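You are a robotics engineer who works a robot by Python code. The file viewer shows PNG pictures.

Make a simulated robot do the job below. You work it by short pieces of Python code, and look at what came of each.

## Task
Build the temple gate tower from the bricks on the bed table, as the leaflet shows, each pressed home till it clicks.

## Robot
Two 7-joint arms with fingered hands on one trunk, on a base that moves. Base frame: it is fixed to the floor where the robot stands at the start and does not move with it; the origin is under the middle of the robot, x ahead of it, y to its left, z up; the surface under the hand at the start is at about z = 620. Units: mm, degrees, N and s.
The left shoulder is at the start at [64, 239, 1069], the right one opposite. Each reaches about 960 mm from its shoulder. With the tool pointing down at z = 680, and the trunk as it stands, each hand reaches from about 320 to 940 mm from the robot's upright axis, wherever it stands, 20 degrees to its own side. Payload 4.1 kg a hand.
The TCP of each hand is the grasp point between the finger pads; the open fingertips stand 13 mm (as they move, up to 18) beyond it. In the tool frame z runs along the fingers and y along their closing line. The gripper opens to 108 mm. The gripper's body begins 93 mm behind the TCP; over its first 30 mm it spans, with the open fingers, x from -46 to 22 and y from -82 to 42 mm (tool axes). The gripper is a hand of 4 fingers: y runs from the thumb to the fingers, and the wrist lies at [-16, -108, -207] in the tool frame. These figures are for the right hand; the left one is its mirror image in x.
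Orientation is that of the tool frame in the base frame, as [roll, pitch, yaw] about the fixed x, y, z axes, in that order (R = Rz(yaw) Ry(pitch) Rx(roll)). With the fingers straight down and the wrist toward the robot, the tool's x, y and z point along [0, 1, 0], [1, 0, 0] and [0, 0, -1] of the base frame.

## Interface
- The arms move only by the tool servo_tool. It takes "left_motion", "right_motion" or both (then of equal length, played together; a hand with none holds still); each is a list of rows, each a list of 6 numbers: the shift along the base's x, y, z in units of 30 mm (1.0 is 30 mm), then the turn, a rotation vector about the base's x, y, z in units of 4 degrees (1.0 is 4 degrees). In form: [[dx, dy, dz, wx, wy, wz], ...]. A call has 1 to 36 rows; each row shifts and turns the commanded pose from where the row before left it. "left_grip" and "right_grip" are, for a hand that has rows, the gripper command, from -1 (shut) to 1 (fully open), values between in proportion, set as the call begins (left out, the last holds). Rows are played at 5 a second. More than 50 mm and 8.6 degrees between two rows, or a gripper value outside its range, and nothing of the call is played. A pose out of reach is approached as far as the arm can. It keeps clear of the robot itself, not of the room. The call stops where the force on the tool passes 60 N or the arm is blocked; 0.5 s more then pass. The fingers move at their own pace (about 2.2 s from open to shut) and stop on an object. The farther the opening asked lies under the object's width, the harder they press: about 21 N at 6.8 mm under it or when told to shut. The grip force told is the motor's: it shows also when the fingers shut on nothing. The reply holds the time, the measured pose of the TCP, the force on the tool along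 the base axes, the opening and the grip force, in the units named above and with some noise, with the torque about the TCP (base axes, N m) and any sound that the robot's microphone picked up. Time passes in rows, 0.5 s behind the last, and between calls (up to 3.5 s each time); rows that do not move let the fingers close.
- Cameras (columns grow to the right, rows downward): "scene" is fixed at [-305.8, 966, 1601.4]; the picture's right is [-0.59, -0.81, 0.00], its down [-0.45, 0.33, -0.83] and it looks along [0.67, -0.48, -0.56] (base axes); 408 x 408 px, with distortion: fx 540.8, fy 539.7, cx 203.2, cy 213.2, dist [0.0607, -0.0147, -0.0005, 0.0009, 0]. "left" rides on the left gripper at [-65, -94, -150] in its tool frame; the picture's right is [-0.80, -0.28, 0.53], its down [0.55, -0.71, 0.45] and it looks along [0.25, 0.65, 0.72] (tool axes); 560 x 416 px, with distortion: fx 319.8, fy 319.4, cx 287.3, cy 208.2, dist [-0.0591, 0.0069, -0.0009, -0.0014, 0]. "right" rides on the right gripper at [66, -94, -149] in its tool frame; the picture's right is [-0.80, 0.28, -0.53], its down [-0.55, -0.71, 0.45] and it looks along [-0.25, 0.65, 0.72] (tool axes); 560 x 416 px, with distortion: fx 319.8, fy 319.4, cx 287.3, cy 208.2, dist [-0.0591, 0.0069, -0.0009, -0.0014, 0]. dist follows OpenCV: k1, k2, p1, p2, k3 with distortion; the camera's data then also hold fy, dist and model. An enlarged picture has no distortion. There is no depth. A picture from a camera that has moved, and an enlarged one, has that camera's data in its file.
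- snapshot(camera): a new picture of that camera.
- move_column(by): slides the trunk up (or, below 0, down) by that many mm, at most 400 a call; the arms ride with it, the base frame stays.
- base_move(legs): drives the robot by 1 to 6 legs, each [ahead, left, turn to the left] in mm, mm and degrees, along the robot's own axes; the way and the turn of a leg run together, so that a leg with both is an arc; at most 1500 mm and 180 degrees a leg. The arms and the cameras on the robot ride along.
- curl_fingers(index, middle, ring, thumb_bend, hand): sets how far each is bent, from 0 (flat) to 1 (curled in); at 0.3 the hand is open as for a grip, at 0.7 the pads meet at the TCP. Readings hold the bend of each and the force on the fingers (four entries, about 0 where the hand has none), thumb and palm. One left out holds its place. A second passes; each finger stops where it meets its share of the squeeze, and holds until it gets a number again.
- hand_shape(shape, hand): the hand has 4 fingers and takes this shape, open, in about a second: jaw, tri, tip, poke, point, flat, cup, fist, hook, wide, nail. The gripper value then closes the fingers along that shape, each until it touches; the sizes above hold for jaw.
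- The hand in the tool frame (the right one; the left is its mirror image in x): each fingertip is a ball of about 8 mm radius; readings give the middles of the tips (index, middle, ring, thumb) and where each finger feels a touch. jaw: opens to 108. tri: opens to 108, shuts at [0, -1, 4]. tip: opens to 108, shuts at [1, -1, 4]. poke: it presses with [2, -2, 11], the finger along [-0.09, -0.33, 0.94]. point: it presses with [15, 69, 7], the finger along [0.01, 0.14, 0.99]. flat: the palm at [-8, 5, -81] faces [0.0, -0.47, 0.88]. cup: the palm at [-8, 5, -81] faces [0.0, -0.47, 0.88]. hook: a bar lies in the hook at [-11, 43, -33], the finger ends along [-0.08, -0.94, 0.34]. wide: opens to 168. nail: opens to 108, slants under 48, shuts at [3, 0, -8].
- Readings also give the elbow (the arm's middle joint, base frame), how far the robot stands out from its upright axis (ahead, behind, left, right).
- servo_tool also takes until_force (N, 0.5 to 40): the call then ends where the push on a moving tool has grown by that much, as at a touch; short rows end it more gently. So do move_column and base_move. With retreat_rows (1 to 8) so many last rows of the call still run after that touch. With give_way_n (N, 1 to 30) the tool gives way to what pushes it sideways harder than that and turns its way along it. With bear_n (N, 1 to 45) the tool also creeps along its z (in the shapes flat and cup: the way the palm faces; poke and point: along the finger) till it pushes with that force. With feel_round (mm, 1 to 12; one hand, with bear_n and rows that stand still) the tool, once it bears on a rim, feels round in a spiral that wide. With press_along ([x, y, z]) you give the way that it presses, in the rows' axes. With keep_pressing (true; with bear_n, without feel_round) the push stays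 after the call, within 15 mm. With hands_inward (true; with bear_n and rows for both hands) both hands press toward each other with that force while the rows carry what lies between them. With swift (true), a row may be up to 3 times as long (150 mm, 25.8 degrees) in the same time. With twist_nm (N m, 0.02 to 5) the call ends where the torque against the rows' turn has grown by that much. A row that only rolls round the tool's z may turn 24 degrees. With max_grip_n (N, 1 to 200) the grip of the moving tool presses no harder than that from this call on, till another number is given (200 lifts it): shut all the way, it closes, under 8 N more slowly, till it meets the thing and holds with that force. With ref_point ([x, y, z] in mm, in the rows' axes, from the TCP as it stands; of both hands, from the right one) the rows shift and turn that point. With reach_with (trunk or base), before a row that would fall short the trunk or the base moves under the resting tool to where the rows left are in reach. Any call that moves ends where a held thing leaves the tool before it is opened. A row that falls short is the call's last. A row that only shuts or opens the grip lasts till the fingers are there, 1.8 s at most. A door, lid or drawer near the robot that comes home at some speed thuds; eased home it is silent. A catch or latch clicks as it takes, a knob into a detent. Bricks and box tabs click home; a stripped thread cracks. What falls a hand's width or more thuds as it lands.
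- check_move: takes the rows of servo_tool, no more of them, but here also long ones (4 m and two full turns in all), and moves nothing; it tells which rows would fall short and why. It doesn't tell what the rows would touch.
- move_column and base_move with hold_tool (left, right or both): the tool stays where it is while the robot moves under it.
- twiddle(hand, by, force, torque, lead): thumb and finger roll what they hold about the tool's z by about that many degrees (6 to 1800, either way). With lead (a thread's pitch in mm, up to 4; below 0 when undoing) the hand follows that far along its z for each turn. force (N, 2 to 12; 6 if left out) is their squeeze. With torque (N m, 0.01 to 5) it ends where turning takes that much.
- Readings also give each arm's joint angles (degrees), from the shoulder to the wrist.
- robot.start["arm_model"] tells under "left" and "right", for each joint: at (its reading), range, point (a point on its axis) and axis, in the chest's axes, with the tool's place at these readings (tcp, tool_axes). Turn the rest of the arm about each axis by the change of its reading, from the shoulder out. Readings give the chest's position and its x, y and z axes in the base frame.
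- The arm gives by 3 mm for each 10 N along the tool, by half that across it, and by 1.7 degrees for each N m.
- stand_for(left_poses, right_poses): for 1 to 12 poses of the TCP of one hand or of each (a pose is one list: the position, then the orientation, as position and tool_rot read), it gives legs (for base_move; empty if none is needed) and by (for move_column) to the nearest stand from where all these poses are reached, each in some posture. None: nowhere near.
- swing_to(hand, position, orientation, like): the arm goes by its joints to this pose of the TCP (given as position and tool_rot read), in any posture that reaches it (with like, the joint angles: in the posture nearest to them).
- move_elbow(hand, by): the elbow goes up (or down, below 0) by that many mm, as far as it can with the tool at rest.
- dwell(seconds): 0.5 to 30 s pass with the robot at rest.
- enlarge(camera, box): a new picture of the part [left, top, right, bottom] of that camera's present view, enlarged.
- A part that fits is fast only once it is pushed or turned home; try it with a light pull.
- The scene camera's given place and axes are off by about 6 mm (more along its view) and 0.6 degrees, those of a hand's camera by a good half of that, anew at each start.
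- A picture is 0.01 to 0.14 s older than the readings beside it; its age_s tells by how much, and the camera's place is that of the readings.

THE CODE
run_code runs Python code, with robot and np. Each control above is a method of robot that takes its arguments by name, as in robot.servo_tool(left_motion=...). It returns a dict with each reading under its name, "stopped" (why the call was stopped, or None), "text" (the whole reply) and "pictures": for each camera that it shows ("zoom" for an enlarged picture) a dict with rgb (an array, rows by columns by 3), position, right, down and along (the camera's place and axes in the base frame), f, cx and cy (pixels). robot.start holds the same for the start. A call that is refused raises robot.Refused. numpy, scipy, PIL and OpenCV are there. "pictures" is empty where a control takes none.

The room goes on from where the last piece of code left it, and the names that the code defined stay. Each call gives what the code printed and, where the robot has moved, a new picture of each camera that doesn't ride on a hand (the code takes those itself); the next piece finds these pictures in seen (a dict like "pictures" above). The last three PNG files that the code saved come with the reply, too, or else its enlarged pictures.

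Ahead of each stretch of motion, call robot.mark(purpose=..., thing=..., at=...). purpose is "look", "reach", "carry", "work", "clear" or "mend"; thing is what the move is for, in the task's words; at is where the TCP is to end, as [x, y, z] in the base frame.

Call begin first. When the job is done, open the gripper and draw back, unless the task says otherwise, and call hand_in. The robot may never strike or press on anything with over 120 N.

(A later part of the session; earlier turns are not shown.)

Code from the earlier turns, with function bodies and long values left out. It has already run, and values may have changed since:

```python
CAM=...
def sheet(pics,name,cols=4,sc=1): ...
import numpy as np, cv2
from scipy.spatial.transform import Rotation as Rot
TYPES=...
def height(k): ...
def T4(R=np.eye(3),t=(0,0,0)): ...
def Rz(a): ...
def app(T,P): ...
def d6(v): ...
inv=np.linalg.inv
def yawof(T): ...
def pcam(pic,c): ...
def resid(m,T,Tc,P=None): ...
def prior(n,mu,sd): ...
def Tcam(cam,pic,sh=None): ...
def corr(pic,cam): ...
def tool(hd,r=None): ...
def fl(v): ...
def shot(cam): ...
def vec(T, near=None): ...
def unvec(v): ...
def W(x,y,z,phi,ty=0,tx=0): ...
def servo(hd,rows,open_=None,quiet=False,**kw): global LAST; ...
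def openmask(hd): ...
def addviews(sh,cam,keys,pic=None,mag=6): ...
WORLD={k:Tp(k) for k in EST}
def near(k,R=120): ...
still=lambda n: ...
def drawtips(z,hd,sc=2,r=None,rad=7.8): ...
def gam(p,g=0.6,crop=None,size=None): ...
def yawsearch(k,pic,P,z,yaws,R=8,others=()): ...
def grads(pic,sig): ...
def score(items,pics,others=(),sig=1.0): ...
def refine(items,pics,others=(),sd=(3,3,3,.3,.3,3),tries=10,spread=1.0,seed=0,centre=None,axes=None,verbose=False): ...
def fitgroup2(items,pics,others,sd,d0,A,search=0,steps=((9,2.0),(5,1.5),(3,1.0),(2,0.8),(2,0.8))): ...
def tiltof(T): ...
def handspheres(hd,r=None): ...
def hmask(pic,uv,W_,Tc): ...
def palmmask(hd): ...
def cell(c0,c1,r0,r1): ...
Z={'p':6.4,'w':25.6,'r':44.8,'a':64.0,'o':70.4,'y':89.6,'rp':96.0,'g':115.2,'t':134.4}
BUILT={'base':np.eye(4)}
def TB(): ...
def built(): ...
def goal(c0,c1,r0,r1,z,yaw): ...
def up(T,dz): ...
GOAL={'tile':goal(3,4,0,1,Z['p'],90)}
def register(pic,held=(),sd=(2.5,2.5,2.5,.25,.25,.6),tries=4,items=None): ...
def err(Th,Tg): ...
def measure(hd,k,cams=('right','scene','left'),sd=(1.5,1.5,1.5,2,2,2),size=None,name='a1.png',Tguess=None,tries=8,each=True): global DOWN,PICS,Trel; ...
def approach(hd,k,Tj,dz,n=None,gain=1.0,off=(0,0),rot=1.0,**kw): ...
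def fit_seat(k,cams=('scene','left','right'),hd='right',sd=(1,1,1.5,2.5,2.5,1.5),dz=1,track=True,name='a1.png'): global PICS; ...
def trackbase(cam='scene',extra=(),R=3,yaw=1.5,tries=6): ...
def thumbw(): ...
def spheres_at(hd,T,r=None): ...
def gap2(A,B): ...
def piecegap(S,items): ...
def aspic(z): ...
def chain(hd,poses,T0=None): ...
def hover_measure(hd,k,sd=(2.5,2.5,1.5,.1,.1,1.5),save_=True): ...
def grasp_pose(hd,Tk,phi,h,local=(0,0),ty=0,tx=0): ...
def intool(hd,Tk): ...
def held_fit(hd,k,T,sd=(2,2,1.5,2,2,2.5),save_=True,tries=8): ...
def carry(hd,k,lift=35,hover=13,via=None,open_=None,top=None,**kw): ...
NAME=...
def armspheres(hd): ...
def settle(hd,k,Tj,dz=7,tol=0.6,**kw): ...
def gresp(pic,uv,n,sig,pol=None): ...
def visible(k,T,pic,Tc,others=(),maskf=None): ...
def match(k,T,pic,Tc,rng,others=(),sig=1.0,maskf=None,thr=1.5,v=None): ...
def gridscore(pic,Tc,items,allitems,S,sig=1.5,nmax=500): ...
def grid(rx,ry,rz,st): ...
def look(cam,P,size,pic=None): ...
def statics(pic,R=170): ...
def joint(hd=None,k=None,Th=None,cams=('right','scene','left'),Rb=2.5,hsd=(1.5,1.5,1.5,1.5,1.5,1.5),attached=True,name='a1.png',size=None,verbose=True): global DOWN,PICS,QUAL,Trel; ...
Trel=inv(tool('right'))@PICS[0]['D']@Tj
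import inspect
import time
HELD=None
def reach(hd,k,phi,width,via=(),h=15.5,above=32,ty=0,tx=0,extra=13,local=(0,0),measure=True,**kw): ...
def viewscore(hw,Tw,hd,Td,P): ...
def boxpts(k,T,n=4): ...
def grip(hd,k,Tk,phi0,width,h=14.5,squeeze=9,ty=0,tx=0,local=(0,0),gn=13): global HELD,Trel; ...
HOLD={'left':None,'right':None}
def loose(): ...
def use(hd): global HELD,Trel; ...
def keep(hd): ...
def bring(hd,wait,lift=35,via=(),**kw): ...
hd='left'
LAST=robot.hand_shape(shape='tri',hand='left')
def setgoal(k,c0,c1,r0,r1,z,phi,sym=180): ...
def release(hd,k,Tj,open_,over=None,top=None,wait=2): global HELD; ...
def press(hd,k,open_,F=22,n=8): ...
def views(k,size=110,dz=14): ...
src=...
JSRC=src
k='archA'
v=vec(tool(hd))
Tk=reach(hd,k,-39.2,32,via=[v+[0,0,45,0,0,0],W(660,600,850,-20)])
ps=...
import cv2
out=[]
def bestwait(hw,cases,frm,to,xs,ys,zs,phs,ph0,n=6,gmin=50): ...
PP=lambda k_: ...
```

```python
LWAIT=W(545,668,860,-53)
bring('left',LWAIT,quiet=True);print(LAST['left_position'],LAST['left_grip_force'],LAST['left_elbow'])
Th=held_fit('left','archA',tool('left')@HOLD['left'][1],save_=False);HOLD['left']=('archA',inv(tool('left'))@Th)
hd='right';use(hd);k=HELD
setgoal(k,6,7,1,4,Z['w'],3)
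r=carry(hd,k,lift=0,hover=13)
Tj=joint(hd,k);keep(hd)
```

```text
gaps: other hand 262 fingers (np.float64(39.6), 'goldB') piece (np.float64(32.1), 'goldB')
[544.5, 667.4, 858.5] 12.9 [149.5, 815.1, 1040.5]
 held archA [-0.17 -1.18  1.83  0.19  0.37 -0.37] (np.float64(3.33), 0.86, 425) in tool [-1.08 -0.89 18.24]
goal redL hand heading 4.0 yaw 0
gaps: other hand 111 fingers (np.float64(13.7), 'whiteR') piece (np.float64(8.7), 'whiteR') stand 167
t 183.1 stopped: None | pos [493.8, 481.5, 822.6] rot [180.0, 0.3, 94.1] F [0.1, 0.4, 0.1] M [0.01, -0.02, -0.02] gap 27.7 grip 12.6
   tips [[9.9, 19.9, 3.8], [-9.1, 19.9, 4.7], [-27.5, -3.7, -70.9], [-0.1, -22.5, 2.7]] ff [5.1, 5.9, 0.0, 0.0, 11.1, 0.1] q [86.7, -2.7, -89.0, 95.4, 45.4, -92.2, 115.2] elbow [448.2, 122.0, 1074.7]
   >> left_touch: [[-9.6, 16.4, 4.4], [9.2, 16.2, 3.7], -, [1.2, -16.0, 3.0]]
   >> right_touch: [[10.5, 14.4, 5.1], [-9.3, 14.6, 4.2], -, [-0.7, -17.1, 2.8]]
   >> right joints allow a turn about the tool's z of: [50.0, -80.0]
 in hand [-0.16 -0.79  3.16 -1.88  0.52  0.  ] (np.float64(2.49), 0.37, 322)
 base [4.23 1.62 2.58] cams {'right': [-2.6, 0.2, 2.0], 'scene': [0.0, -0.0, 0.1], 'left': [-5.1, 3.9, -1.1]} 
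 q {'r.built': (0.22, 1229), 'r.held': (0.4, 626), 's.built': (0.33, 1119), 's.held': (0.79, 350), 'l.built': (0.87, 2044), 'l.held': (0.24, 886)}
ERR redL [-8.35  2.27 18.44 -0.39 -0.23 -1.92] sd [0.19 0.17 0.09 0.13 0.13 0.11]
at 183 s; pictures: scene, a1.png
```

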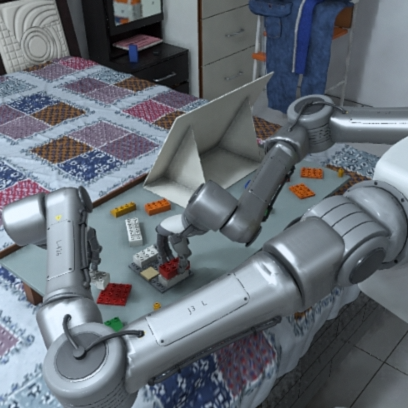

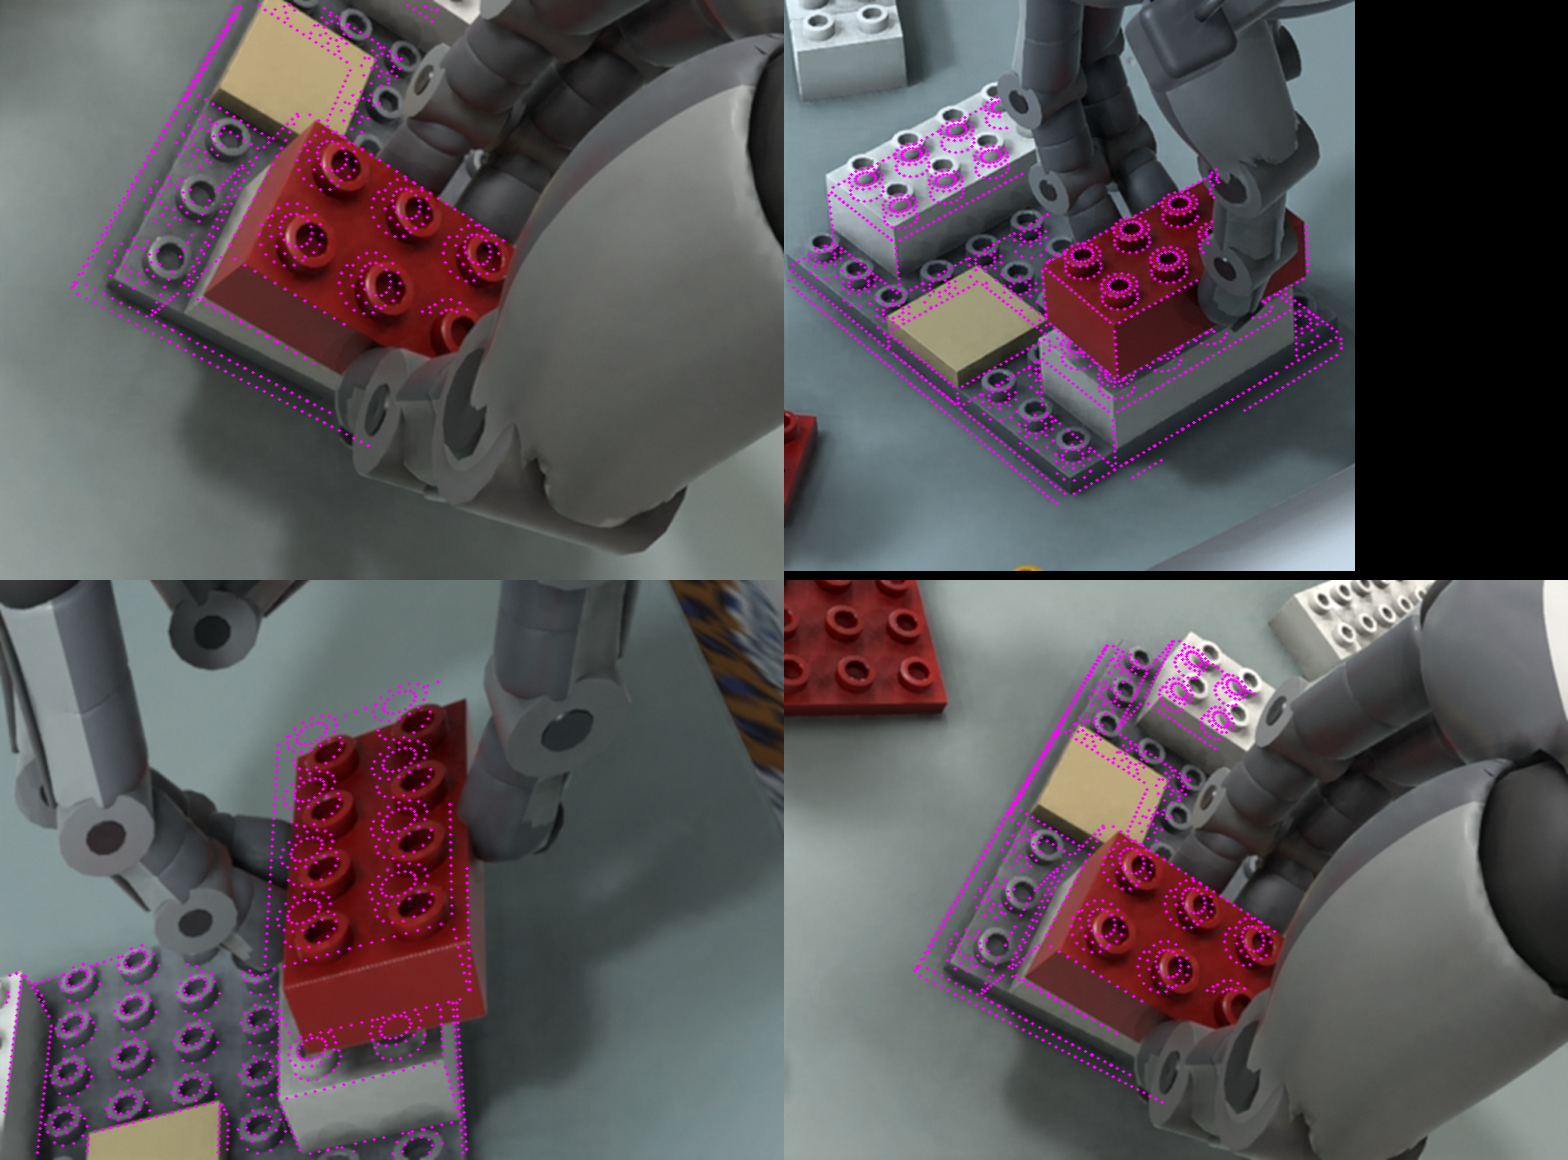

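```python
B=TB();WORLD['base']=T4(t=(-4.23,-1.62,0))@B@T4(Rz(-2.58));print(TB()[:3,3],yawof(TB()))
for c in ('left','right'):
    for i in range(3):
        p=shot(c);Tc=Tcam(c,corr(p,c));Tt=Tc@inv(T4(CAM[c][1],CAM[c][0]));print(c,(Tt[:3,3]-tool(c)[:3,3]).round(2),Rot.from_matrix(Tt[:3,:3]@tool(c)[:3,:3].T).as_rotvec(degrees=True).round(2))
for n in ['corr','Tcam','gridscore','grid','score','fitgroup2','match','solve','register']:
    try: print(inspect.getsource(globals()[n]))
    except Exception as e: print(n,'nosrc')
```

```text
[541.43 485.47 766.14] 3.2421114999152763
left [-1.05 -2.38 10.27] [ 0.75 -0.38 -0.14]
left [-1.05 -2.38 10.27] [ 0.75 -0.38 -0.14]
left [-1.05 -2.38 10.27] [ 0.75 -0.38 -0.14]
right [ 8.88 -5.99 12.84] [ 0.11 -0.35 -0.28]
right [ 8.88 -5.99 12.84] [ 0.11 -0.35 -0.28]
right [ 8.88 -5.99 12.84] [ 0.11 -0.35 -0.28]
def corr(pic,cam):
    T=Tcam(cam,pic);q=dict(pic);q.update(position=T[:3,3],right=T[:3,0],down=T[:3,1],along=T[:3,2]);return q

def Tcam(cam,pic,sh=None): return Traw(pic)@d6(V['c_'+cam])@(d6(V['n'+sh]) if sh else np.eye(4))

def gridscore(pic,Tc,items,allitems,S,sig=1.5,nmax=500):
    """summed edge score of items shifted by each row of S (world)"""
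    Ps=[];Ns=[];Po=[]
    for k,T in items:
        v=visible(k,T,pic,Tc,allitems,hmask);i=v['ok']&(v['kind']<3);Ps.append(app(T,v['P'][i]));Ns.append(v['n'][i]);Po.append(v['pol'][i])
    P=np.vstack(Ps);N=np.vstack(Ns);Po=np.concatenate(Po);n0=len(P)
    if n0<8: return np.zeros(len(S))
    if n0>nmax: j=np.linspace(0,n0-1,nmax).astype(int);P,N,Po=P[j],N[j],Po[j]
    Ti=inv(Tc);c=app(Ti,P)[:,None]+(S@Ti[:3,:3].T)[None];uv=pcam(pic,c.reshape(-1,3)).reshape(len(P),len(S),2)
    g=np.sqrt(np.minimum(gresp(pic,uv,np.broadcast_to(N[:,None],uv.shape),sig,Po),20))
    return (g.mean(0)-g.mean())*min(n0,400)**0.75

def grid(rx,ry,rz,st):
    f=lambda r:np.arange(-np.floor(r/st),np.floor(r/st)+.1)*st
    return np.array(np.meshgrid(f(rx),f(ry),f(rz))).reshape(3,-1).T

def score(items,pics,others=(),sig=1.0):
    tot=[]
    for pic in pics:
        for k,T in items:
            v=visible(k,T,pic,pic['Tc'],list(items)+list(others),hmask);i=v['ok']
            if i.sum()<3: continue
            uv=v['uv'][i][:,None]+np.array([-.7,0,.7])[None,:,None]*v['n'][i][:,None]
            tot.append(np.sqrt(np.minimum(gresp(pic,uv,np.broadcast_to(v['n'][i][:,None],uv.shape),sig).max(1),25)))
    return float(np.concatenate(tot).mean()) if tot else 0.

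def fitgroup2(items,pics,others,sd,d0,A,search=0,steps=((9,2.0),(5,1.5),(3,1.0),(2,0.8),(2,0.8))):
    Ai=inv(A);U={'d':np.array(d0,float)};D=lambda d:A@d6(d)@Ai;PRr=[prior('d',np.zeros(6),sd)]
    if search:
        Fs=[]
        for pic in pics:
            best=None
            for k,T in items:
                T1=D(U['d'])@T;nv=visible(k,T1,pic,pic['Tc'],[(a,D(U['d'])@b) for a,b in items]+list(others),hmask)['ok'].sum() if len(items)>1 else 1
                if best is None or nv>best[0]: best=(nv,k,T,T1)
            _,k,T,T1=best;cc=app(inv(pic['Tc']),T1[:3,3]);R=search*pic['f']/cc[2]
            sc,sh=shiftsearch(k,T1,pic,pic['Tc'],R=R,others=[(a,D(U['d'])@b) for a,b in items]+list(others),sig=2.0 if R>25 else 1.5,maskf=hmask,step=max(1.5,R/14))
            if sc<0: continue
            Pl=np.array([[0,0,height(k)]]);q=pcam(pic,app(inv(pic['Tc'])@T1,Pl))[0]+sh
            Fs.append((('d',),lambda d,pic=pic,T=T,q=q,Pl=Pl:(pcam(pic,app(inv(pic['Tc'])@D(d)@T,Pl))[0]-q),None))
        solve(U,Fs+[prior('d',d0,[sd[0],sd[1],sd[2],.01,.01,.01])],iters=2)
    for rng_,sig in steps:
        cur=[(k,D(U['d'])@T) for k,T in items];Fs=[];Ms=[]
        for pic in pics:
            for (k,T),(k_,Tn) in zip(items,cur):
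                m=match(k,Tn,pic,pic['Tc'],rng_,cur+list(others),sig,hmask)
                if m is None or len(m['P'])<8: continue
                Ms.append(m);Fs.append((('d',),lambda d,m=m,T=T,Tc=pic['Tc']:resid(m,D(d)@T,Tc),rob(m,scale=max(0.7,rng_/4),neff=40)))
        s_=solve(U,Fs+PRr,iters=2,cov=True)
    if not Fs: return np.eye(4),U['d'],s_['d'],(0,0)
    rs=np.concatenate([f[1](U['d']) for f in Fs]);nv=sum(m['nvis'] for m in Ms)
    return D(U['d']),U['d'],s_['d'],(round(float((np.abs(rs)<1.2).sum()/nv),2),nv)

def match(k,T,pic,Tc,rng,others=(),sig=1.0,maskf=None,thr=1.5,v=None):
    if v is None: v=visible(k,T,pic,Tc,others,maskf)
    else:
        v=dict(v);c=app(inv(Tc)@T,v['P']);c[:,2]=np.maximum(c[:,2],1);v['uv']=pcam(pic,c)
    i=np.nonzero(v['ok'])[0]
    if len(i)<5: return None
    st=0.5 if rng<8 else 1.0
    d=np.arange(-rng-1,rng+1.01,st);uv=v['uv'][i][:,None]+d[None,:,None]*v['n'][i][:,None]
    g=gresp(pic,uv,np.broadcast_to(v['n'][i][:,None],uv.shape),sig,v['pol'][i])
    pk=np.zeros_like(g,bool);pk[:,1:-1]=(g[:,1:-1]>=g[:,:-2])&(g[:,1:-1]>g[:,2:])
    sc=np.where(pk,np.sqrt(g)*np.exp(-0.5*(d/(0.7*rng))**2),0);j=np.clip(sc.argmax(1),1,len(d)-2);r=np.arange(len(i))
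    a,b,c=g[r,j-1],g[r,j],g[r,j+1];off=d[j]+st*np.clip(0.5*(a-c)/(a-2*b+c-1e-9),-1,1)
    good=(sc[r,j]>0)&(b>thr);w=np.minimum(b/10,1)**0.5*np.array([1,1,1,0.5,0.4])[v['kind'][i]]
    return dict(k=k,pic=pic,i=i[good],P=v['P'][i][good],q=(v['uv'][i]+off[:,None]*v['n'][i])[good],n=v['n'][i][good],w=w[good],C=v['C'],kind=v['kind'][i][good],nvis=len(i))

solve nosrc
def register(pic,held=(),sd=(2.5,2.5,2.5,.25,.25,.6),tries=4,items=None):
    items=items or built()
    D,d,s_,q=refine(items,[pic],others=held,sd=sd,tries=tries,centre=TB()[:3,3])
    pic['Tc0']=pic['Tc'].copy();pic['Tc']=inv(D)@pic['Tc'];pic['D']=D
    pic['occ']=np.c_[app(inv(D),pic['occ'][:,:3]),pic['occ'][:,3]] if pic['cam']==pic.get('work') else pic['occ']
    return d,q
at 183 s; pictures: none, as the robot has not moved
```

```python
NEWSRC='''
def joint(hd=None,k=None,Th=None,cams=('right','scene','left'),Rb=2.5,hsd=(2.5,2.5,2,1.5,1.5,1.5),attached=True,name='a1.png',size=None,verbose=True,commit=True):
    """fit base plate (with what is built), piece k and the cameras together"""
    global PICS,Trel,DOWN,QUAL,GOOD
    pics=[];cams=list(cams)
    if k is not None and Th is None: Th=tool(hd)@Trel
    top=max([T[2,3]+height(a) for a,T in BUILT.items()]);mid=app(TB(),[0,0,top*0.55])
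    for cam in cams:
        ps=[look(cam,mid,max(165,top+70) if cam!='scene' else max(150,top+70))]
        if k is not None and cam!='scene': ps.append(look(cam,app(Th,[0,0,height(k)*0.7]),size or max(TYPES[k][1:])*16+40))
        pics+=[p for p in ps if p is not None]
    cams=[c for c in cams if any(p['cam']==c for p in pics)]
    U={'b':np.zeros(3),'h':np.zeros(6)}
    for c in cams: U[c]=np.zeros(6)
    B0=TB().copy();Bf=lambda b:T4(t=(b[0],b[1],0))@B0@T4(Rz(b[2]))
    A=T4(t=mid);Ai=inv(A);Cf=lambda c:A@d6(c)@Ai
    st=statics(None);st=[(a,T) for a,T in st if a!=k];bl=[(a,T) for a,T in BUILT.items() if a!=k]
    if k is not None:
        if attached:
            own=[p for p in pics if p['cam']==hd][-1]
            Gd=grid(4.2,4.2,3,0.6);sc=gridscore(own,own['Tc'],[(k,Th)],[(k,Th)],Gd)-0.25*(Gd**2).sum(1);Th0=T4(t=Gd[sc.argmax()])@Th
            c1=refine([(k,Th0)],[own],sd=(1,1,1)+tuple(hsd[3:]),tries=3);c2=refine([(k,Th)],[own],sd=hsd,tries=5)
            Tn=c1[0]@Th0 if c1[3][1]>=c2[3][1] else c2[0]@Th
            if verbose: print(' in hand',err(Tn,Th),max(c1[3][1],c2[3][1]))
            Th=Tn
        Ah=T4(t=Th[:3,3]);Hf=lambda h:Ah@d6(h)@inv(Ah)@Th
    def state():
        S=[(a,Bf(U['b'])@T) for a,T in bl];H=[(k,Hf(U['h']))] if k is not None else []
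        return S,H,S+H+st
    TC=lambda p:Cf(U[p['cam']])@p['Tc']
    # 1. base plate from the scene camera, if that sees it
    sp=[p for p in pics if p['cam']=='scene']
    if sp:
        Gd=grid(Rb+1,Rb+1,0,0.5);best=(-1e9,)
        for yw in np.arange(-Rb*0.6,Rb*0.6+.01,Rb*0.2):
            U['b'][2]=yw;S,H,allI=state();sc=gridscore(sp[0],TC(sp[0]),S,allI,Gd)-0.15*((Gd**2).sum(1)+yw*yw)*(2.5/Rb)**2
            if sc.max()>best[0]: best=(sc.max(),Gd[sc.argmax()],yw)
        U['b']=np.r_[best[1][:2],best[2]];S,H,allI=state()
        ms=[match(a,T,sp[0],TC(sp[0]),2.5,allI,0.9,hmask) for a,T in S];ms=[(m,T) for m,(a,T) in zip(ms,S) if m is not None]
        nv=sum(m['nvis'] for m,T in ms);fr=sum((np.abs(resid(m,T,TC(sp[0])))<1.5).sum() for m,T in ms if len(m['P']))/max(nv,1)
        if nv<150 or fr<0.5:
            if verbose: print(' scene left out',nv,round(fr,2))
            pics=[p for p in pics if p['cam']!='scene'];cams.remove('scene');del U['scene'];U['b']=np.zeros(3);sp=[]
    # 2. each hand camera against what is built
    yws=[U['b'][2]] if sp else [0,-.7,.7,-1.4,1.4];best=(-1e9,)
    for yw in yws:
        U['b'][2]=yw;S,H,allI=state();tot=-yw*yw*(0 if sp else 1);gs={}
        for c in cams:
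            if c=='scene': continue
            Gd=grid(5,5,4,1.0);sc=-0.15*(Gd**2).sum(1)
            for p in pics:
                if p['cam']==c: sc=sc+gridscore(p,p['Tc'],S,allI,-Gd,sig=2.0,nmax=350)
            gs[c]=Gd[sc.argmax()];tot+=sc.max()
        if tot>best[0]: best=(tot,yw,gs)
    U['b'][2]=best[1]
    for c,g in best[2].items():
        S,H,allI=state();Gd=grid(1,1,1.5,0.5)+g;sc=-0.15*(Gd**2).sum(1)
        for p in pics:
            if p['cam']==c: sc=sc+gridscore(p,p['Tc'],S,allI,-Gd)
        U[c][:3]=Gd[sc.argmax()]
    if not sp:
        m_=np.mean([U[c][:3] for c in cams],0)*[1,1,0]*0.6;U['b'][:2]-=m_[:2]
        for c in cams: U[c][:3]-=m_
    # 3. the piece
    if k is not None:
        g0=U[hd][:3].copy() if attached else np.zeros(3);U['h'][:3]=g0
        S,H,allI=state();Gd=grid(3.5,3.5,3.5,0.5);sc=-0.25*(Gd**2).sum(1)
        for p in pics: sc=sc+gridscore(p,TC(p),H,allI,Gd,nmax=300)
        U['h'][:3]+=Gd[sc.argmax()]
    PRs=[prior('b',U['b'].copy(),[1,1,.7])]+([prior('h',U['h'].copy(),[2,2,2,1.5,1.5,1.5])] if k is not None else [])
    for c in cams: PRs.append(prior(c,U[c].copy(),[.15]*3+[.02]*3 if c=='scene' else [1.2]*3+[.2]*3))
'''
tail=JSRC[JSRC.index("    for it,(rng_,sig) in enumerate("):]
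tail=tail.replace("    S,H,allI=state();WORLD['base']=Bf(U['b'])\n    for c in cams:\n        if c!='scene': REG[c]=U[c][:3].copy()\n",
"    S,H,allI=state();GOOD=all(v[0]>0.55 for a,v in qual.items() if a[1]!='loose' and a[0]!='scene' and v[1]>120);Bn=Bf(U['b'])\n    if GOOD and commit: WORLD['base']=Bn\n    else: print(' POOR FIT, not kept')\n")
tail=tail.replace("    global QUAL;QUAL=qual","    QUAL=qual").replace("err(Tj,TB()@GOAL[k])","err(Tj,Bn@GOAL[k])").replace("    if attached: DOWN","    if attached and GOOD: DOWN")
JSRC=NEWSRC+tail;exec(JSRC)
Trel=inv(tool(hd))@up(TB()@GOAL[k],13)
t0=time.time();Tj=joint(hd,k);print(time.time()-t0,GOOD)
if GOOD: keep(hd)
```

```text
in hand [ 0.37 -2.46  1.82 -0.37 -0.76  0.55] 0.95
 scene left out 1130 0.32
 POOR FIT, not kept
 base [ 1.3  -0.61  2.19] cams {'right': [0.2, 2.3, -4.0], 'left': [-1.6, -2.5, -1.4]} 
 q {'r.built': (0.35, 1185), 'r.held': (0.3, 534), 'l.built': (0.23, 1935), 'l.held': (0.87, 896)}
ERR redL [-4.89 -0.5  15.27 -0.04  1.05 -2.13] sd [0.34 0.31 0.13 0.12 0.14 0.15]
13.03023648262024 False
at 183 s; pictures: a1.png
```

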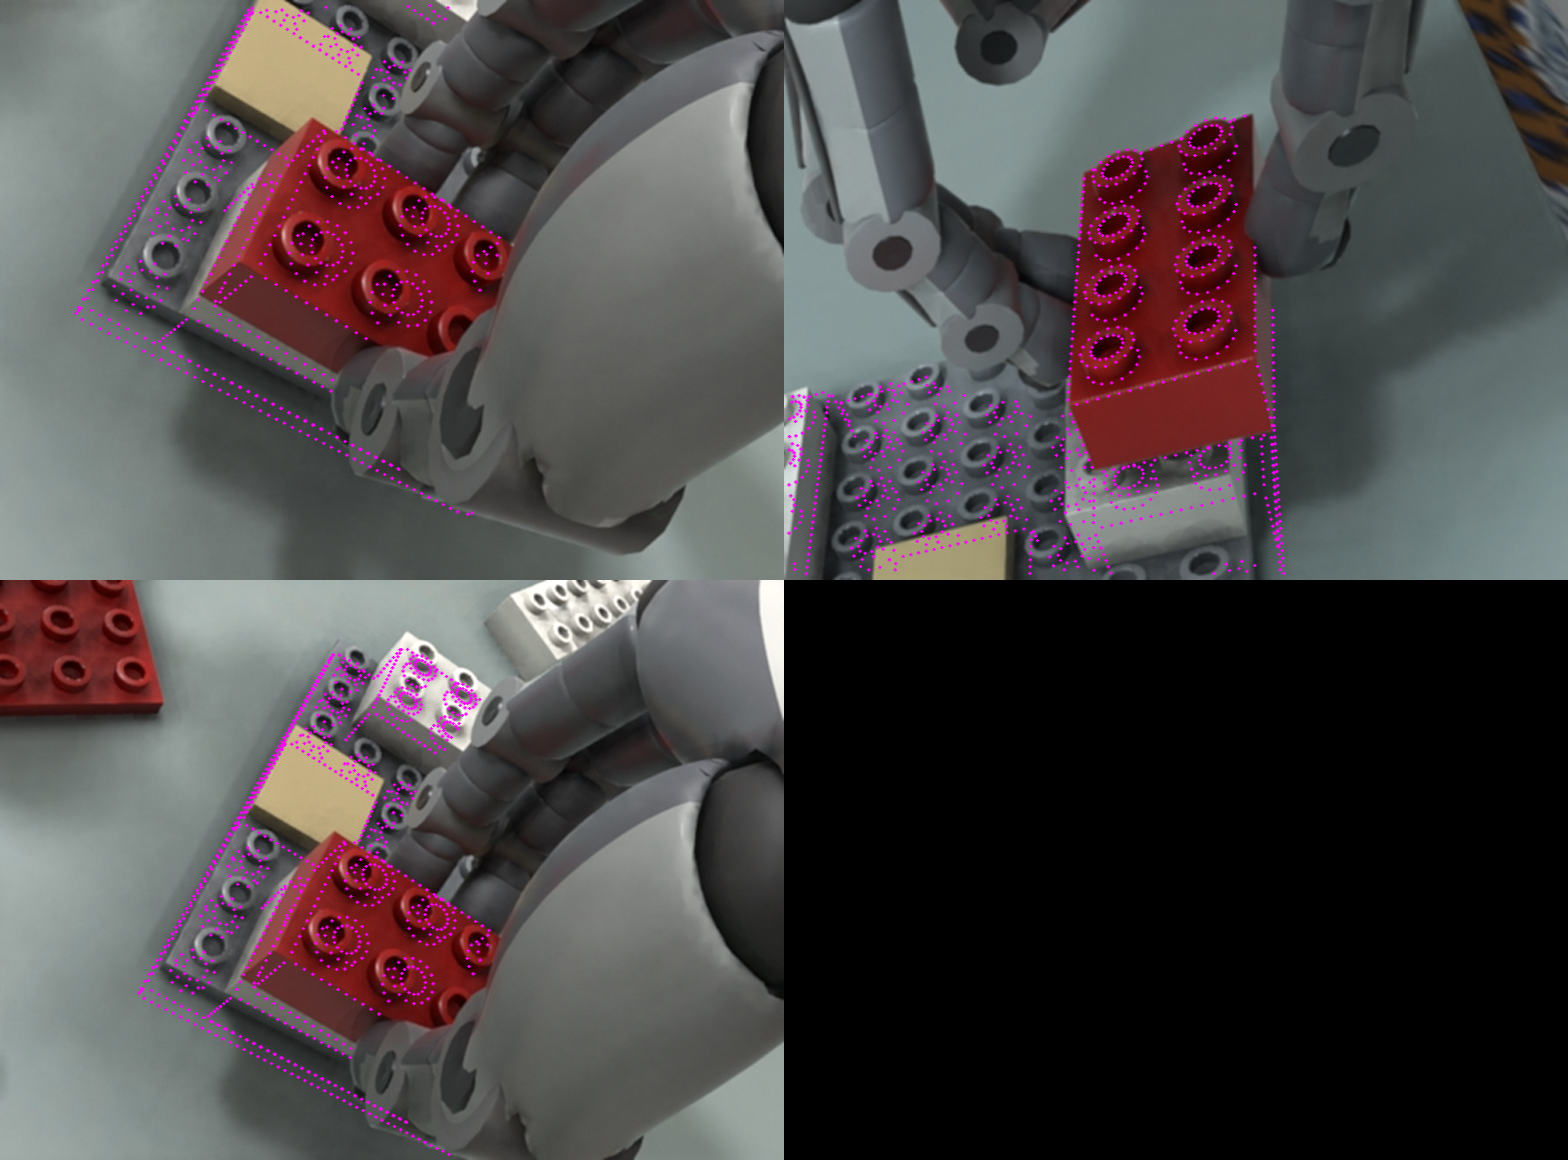

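```python
def findbase(R=14,Y=6,cam='scene'):
    top=max([T[2,3]+height(a) for a,T in BUILT.items()]);p=look(cam,app(TB(),[0,0,top*0.55]),max(160,top+80));B0=TB().copy();res=[]
    for yw in np.arange(-Y,Y+.01,0.75):
        B=B0@T4(Rz(yw));S=[(a,B@T) for a,T in BUILT.items()];Gd=grid(R,R,0,0.8);sc=gridscore(p,p['Tc'],S,S,Gd,sig=1.8);res.append((sc.max(),Gd[sc.argmax()],yw))
    res.sort(key=lambda a:-a[0]);print([(round(a[0]),a[1][:2].round(1).tolist(),float(a[2])) for a in res[:4]])
    return T4(t=res[0][1])@B0@T4(Rz(res[0][2]))
WORLD['base']=findbase();print(TB()[:3,3],yawof(TB()))
Tj=joint(hd,k)
if GOOD: keep(hd)
```

```text
[(130, [11.2, -1.6], 3.75), (126, [10.4, -1.6], 3.0), (107, [11.2, -1.6], 4.5), (106, [10.4, -0.8], 2.25)]
[552.63 483.87 766.14] 6.992111506713426
 in hand [ 0.19 -2.48  1.84 -0.42 -0.71  0.56] 0.94
 base [-0.54 -0.03 -0.45] cams {'right': [0.2, 0.8, -1.6], 'scene': [0.0, -0.0, 0.0], 'left': [1.1, 1.0, -0.8]} 
 q {'r.built': (0.82, 1111), 'r.held': (0.84, 608), 's.built': (0.94, 1081), 's.held': (0.84, 349), 'l.built': (0.89, 2034), 'l.held': (0.88, 930)}
ERR redL [-10.71   4.32  14.28  -0.3   -0.18  -2.59] sd [0.16 0.15 0.08 0.1  0.13 0.07]
at 183 s; pictures: a1.png
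```

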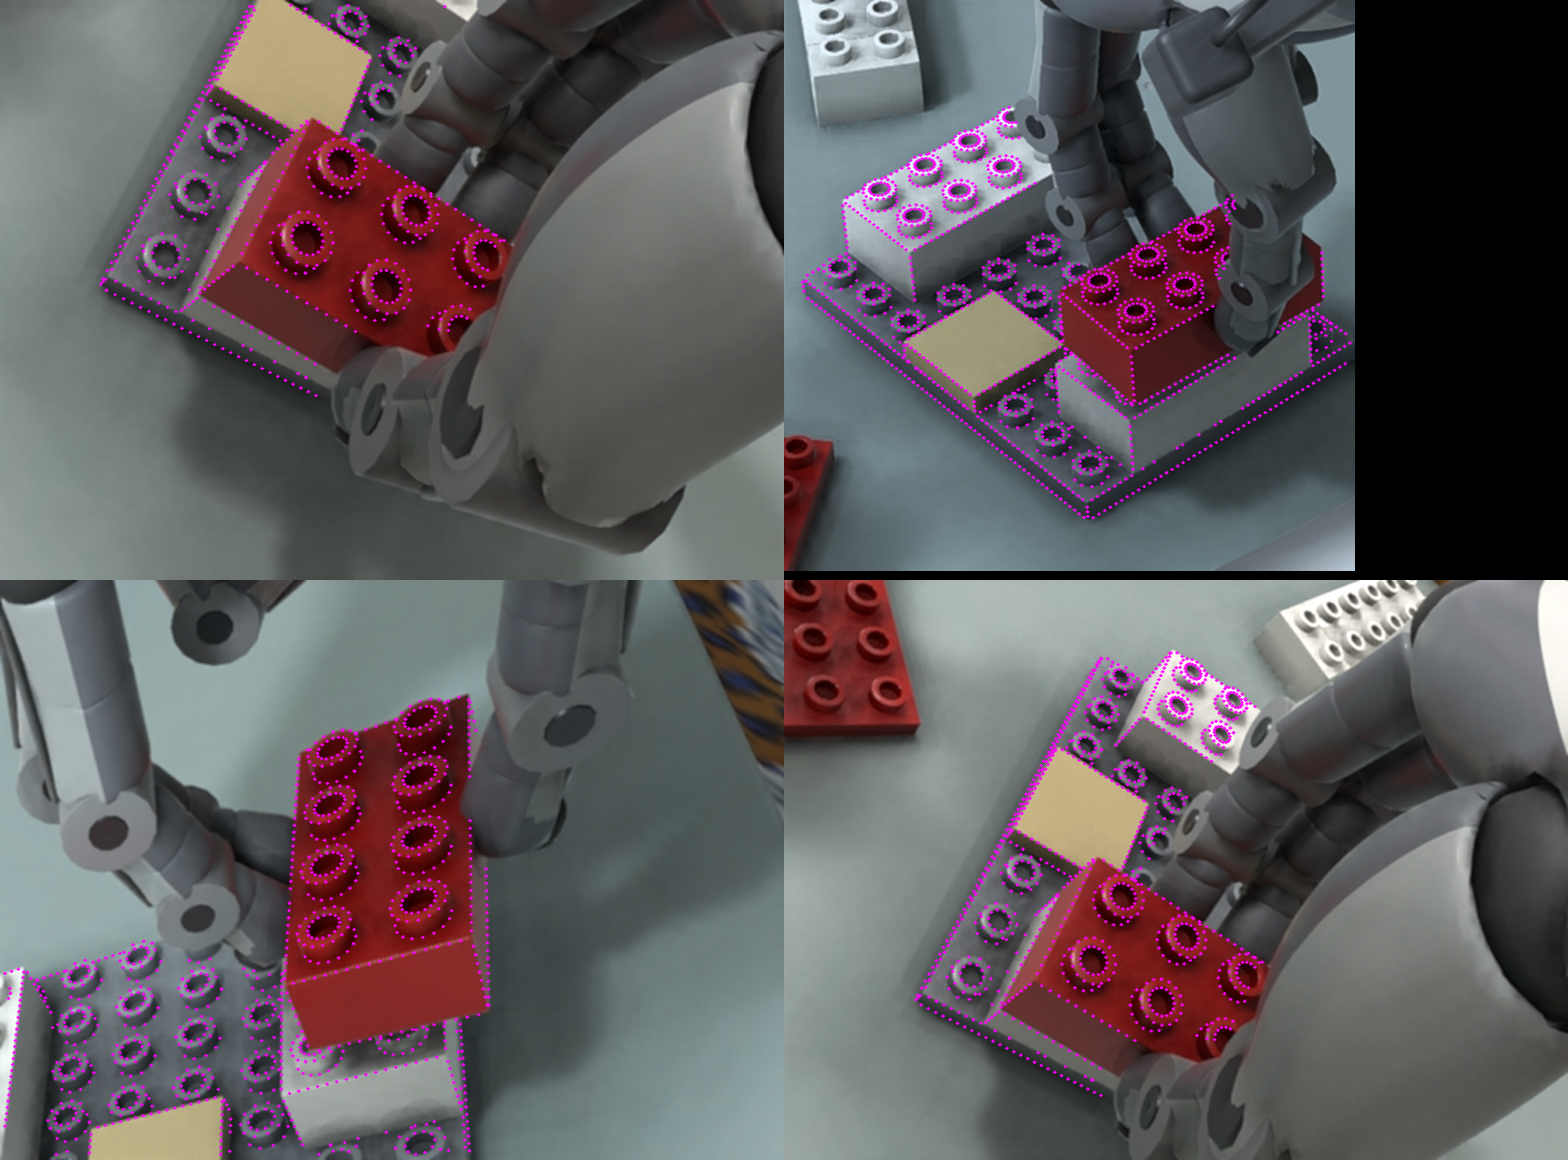

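```python
def step(hd,k,dz,**kw):
    global Tj
    assert GOOD
    jk={x:kw.pop(x) for x in ('cams','size','name') if x in kw}
    r=approach(hd,k,Tj,dz,quiet=True,**kw);print('pos',r[hd+'_position'],'F',r[hd+'_ft_force'],'grip',r[hd+'_grip_force'],r['stopped'],'CLICK' if 'click' in r['text'] else '')
    Tj=joint(hd,k,Rb=1.5,**jk)
    if GOOD: keep(hd)
    return err(Tj,TB()@GOAL[k])
robot.mark(purpose='carry',thing=NAME[k],at=fl(vec(TB()@GOAL[k]@inv(Trel))[:3]))
e=step(hd,k,7,vmax=5,name=None)
if GOOD and np.abs(e[:2]).max()<1.6 and np.abs(e[3:]).max()<1.5:
    e=step(hd,k,2.3,vmax=1.5,rot=0.6,until_force=4)
```

```text
pos [505.3, 477.4, 814.0] F [0.5, -0.1, -0.9] grip 13.0 None 
 in hand [-0.16  1.5  -1.33 -0.15 -0.21  0.12] 0.92
 base [0.02 0.01 0.07] cams {'right': [1.2, -0.3, -0.5], 'scene': [0.0, 0.0, -0.0], 'left': [1.3, 0.7, -1.0]} 
 q {'r.built': (0.87, 1146), 'r.held': (0.88, 612), 's.built': (0.93, 1010), 's.held': (0.76, 360), 'l.built': (0.88, 1887), 'l.held': (0.88, 932)}
ERR redL [ 0.27 -0.2   6.07  0.08 -0.21 -0.43] sd [0.16 0.15 0.07 0.1  0.13 0.08]
pos [505.7, 478.1, 810.0] F [0.3, -1.1, 0.2] grip 12.6 None 
 in hand [ 2.03 -0.95  0.78 -0.5  -0.62 -0.04] 0.93
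 base [ 0.02 -0.15  0.14] cams {'right': [-1.0, -0.5, -1.0], 'scene': [-0.0, 0.0, -0.0], 'left': [1.3, 0.8, -1.0]} 
 q {'r.built': (0.84, 1121), 'r.held': (0.88, 608), 's.built': (0.93, 983), 's.held': (0.82, 353), 'l.built': (0.87, 1867), 'l.held': (0.88, 924)}
ERR redL [-0.16  0.23  3.33 -0.13 -0.12 -0.12] sd [0.16 0.15 0.07 0.1  0.13 0.08]
at 186 s; pictures: scene, a1.png
```

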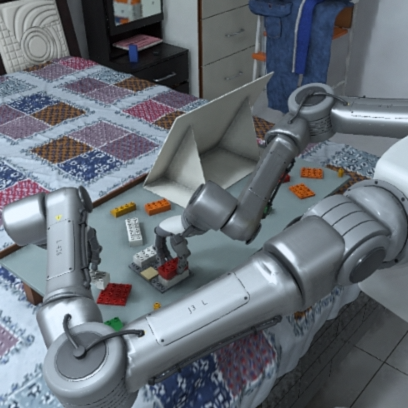

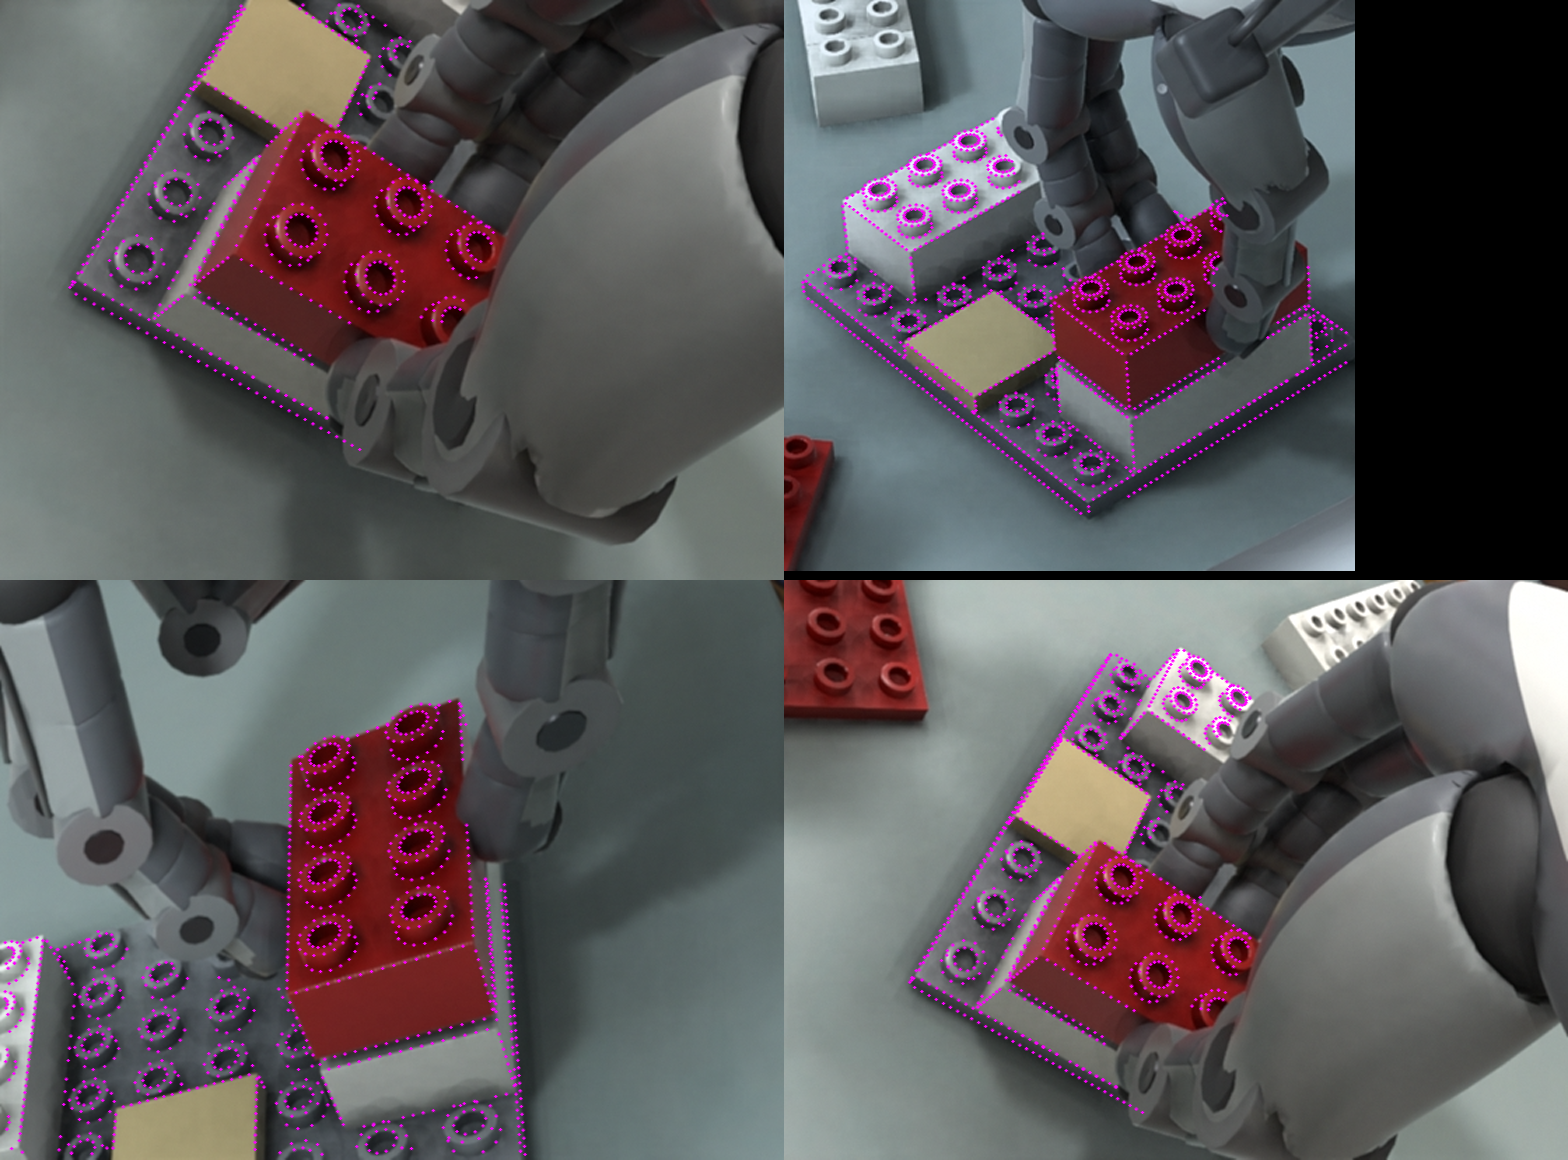

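```python
robot.mark(purpose='work',thing=NAME[k],at=fl(tool(hd)[:3,3]-[0,0,3.4]))
r=servo(hd,still(2)+[[0,0,-2.2/30,0,0,0]]*6,open_=13,max_grip_n=24,until_force=24)
Tk=joint(hd,k,Th=up(TB()@GOAL[k],1),attached=False)
```

```text
t 188.6 stopped: None | pos [506.5, 478.6, 806.3] rot [180.0, -0.4, 96.6] F [-1.8, -2.8, 19.9] M [0.0, 0.06, -0.07] gap 26.3 grip 21.0
   tips [[8.6, 19.2, 4.0], [-9.9, 18.7, 2.7], [-27.5, -3.7, -70.9], [-0.4, -22.1, 3.3]] ff [10.3, 10.8, 0.0, 0.0, 23.3, 0.0] q [89.3, -1.3, -94.2, 94.4, 46.4, -84.3, 116.0] elbow [452.7, 114.5, 1094.8]
   >> left_touch: [[-8.7, 15.6, 4.3], [9.5, 17.4, 4.3], -, [1.6, -16.1, 3.2]]
   >> right_touch: [[9.9, 15.2, 4.3], [-8.5, 14.9, 2.4], -, [-1.4, -17.2, 3.3]]
   >> right joints allow a turn about the tool's z of: [50.0, -80.0]
   >> heard: click
 base [ 0.12 -0.09 -0.27] cams {'right': [-0.3, 0.1, -0.2], 'scene': [0.0, -0.0, -0.0], 'left': [0.4, -0.3, -0.9]} 
 q {'r.built': (0.85, 1018), 'r.held': (0.89, 594), 's.built': (0.93, 938), 's.held': (0.84, 351), 'l.built': (0.92, 1709), 'l.held': (0.88, 914)}
ERR redL [ 0.12 -0.01 -0.15  0.03  0.12  0.04] sd [0.16 0.15 0.07 0.11 0.13 0.08]
at 189 s; pictures: scene, a1.png
```

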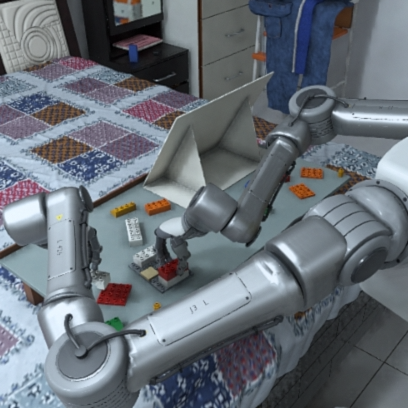

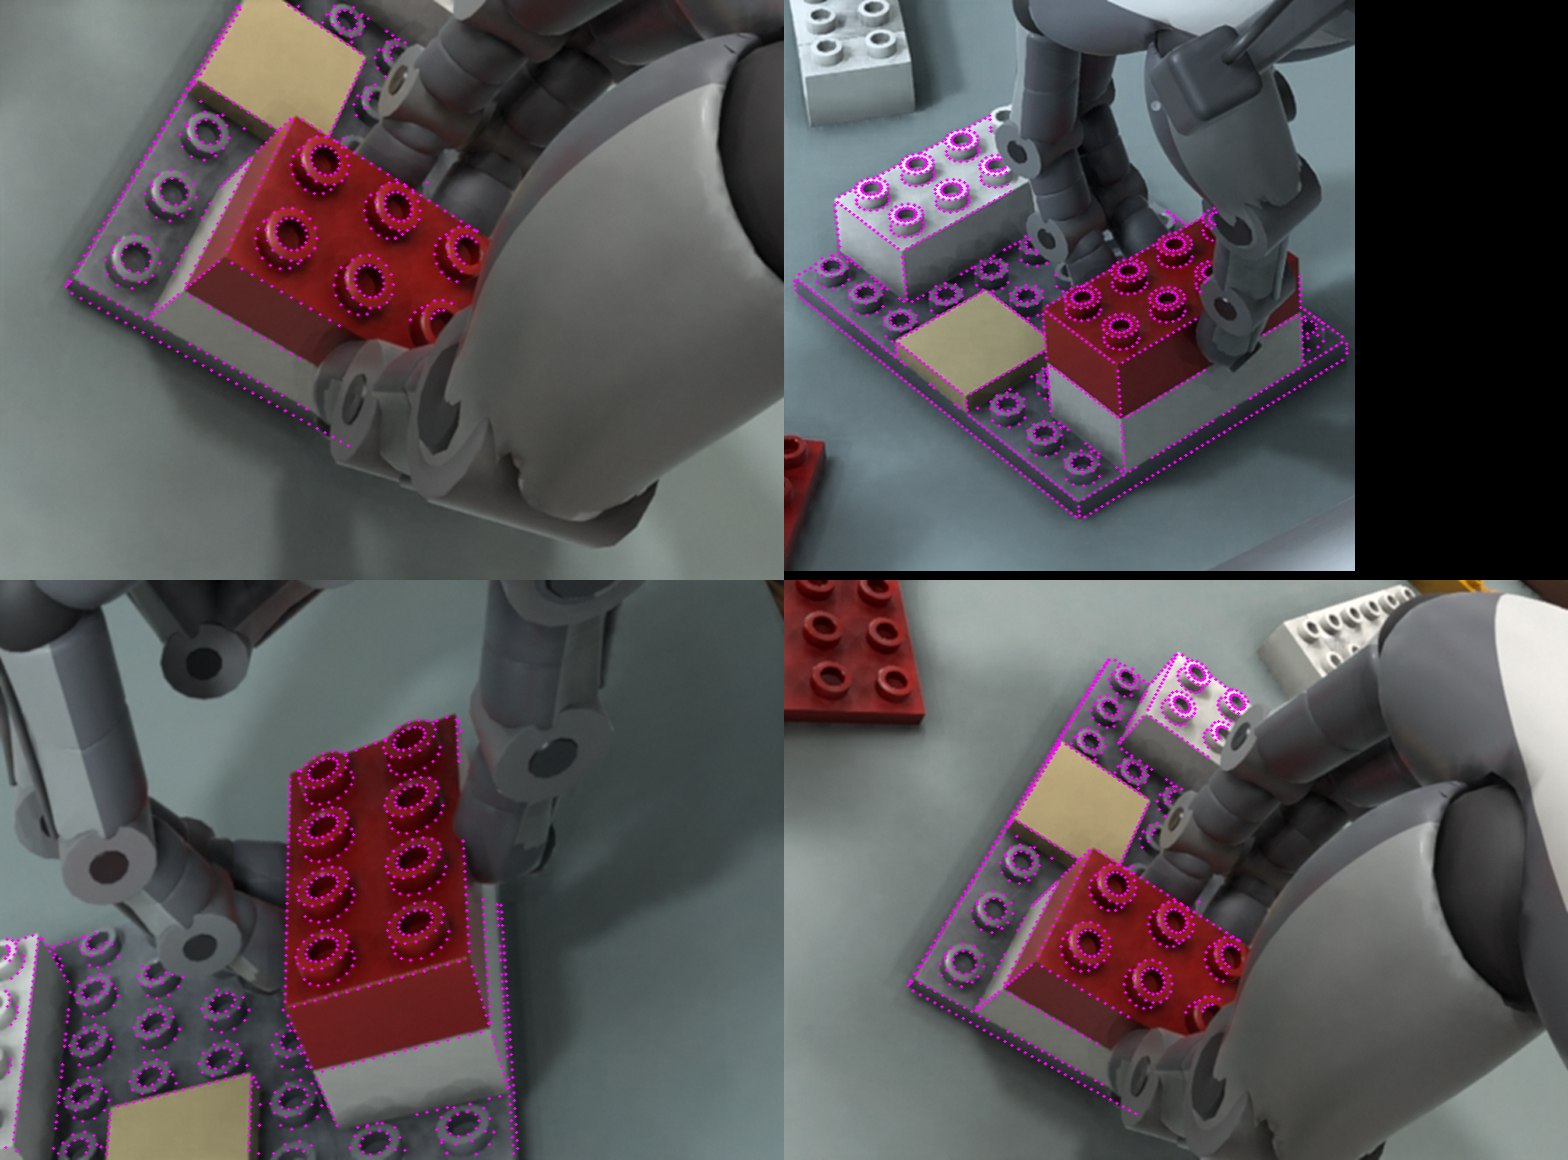

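```python
def letgo(hd,k,open_,rise=36,wait=2,give=0.46):
    global HELD
    F=max(LAST[hd+'_ft_force'][2],0);p0=tool(hd)[:3,3]
    robot.mark(purpose='clear',thing=NAME[k],at=fl(p0+[0,0,rise]))
    rows=[[0,0,give*F/30,0,0,0]]+still(wait)+[[0,0,rise*f/30,0,0,0] for f in (0.15,0.3,0.33,0.22)]
    r=servo(hd,rows,open_=open_,quiet=True);print(' off',r[hd+'_position'],'rose',round(r[hd+'_position'][2]-p0[2],1),r[hd+'_ft_force'],r['stopped'],[l for l in r['text'].split('\n') if 'heard' in l])
    BUILT[k]=GOAL[k];HOLD[hd]=None;HELD=None
letgo(hd,k,46)
joint(name=None)
k='redR'
print(chain('right',[W(600,200,860,0),W(698,-28,815,-9.8),W(698,-28,783,-9.8),W(600,300,880,50),W(600,489,850,96),W(600,489,812,96)]))
print(chain('right',[W(600,200,860,40),W(698,-28,815,80.2),W(698,-28,783,80.2),W(600,300,880,50),W(600,489,850,6),W(600,489,812,6)]))
for ph in (6,96): print(ph,viewscore('left',tool('left'),'right',unvec(W(600,489,815,ph)),PP('redR')),viewscore('left',tool('left'),'right',unvec(W(600,489,815,ph)),boxpts('redR',TB()@GOAL['redR'])),gap2(spheres_at('left',tool('left')),spheres_at('right',unvec(W(600,489,835,ph)))))
```

```text
off [506.2, 477.7, 841.8] rose 35.5 [0.5, 0.6, 0.8] None []
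 base [-0.06 -0.39  0.25] cams {'right': [-0.3, 0.1, 0.7], 'scene': [-0.0, 0.0, -0.0], 'left': [-0.2, -0.2, -0.9]} 
 q {'r.built': (0.92, 1364), 's.built': (0.93, 1551), 'l.built': (0.89, 1881)}
every row is in reach
every row is in reach
6 (np.float64(0.97), 343) (np.float64(0.94), 342) 66.39967677128561
96 (np.float64(0.8), 343) (np.float64(0.66), 342) 69.81385591463486
at 190 s; pictures: scene, 872_zoom.png, 874_zoom.png, 876_zoom.png
```

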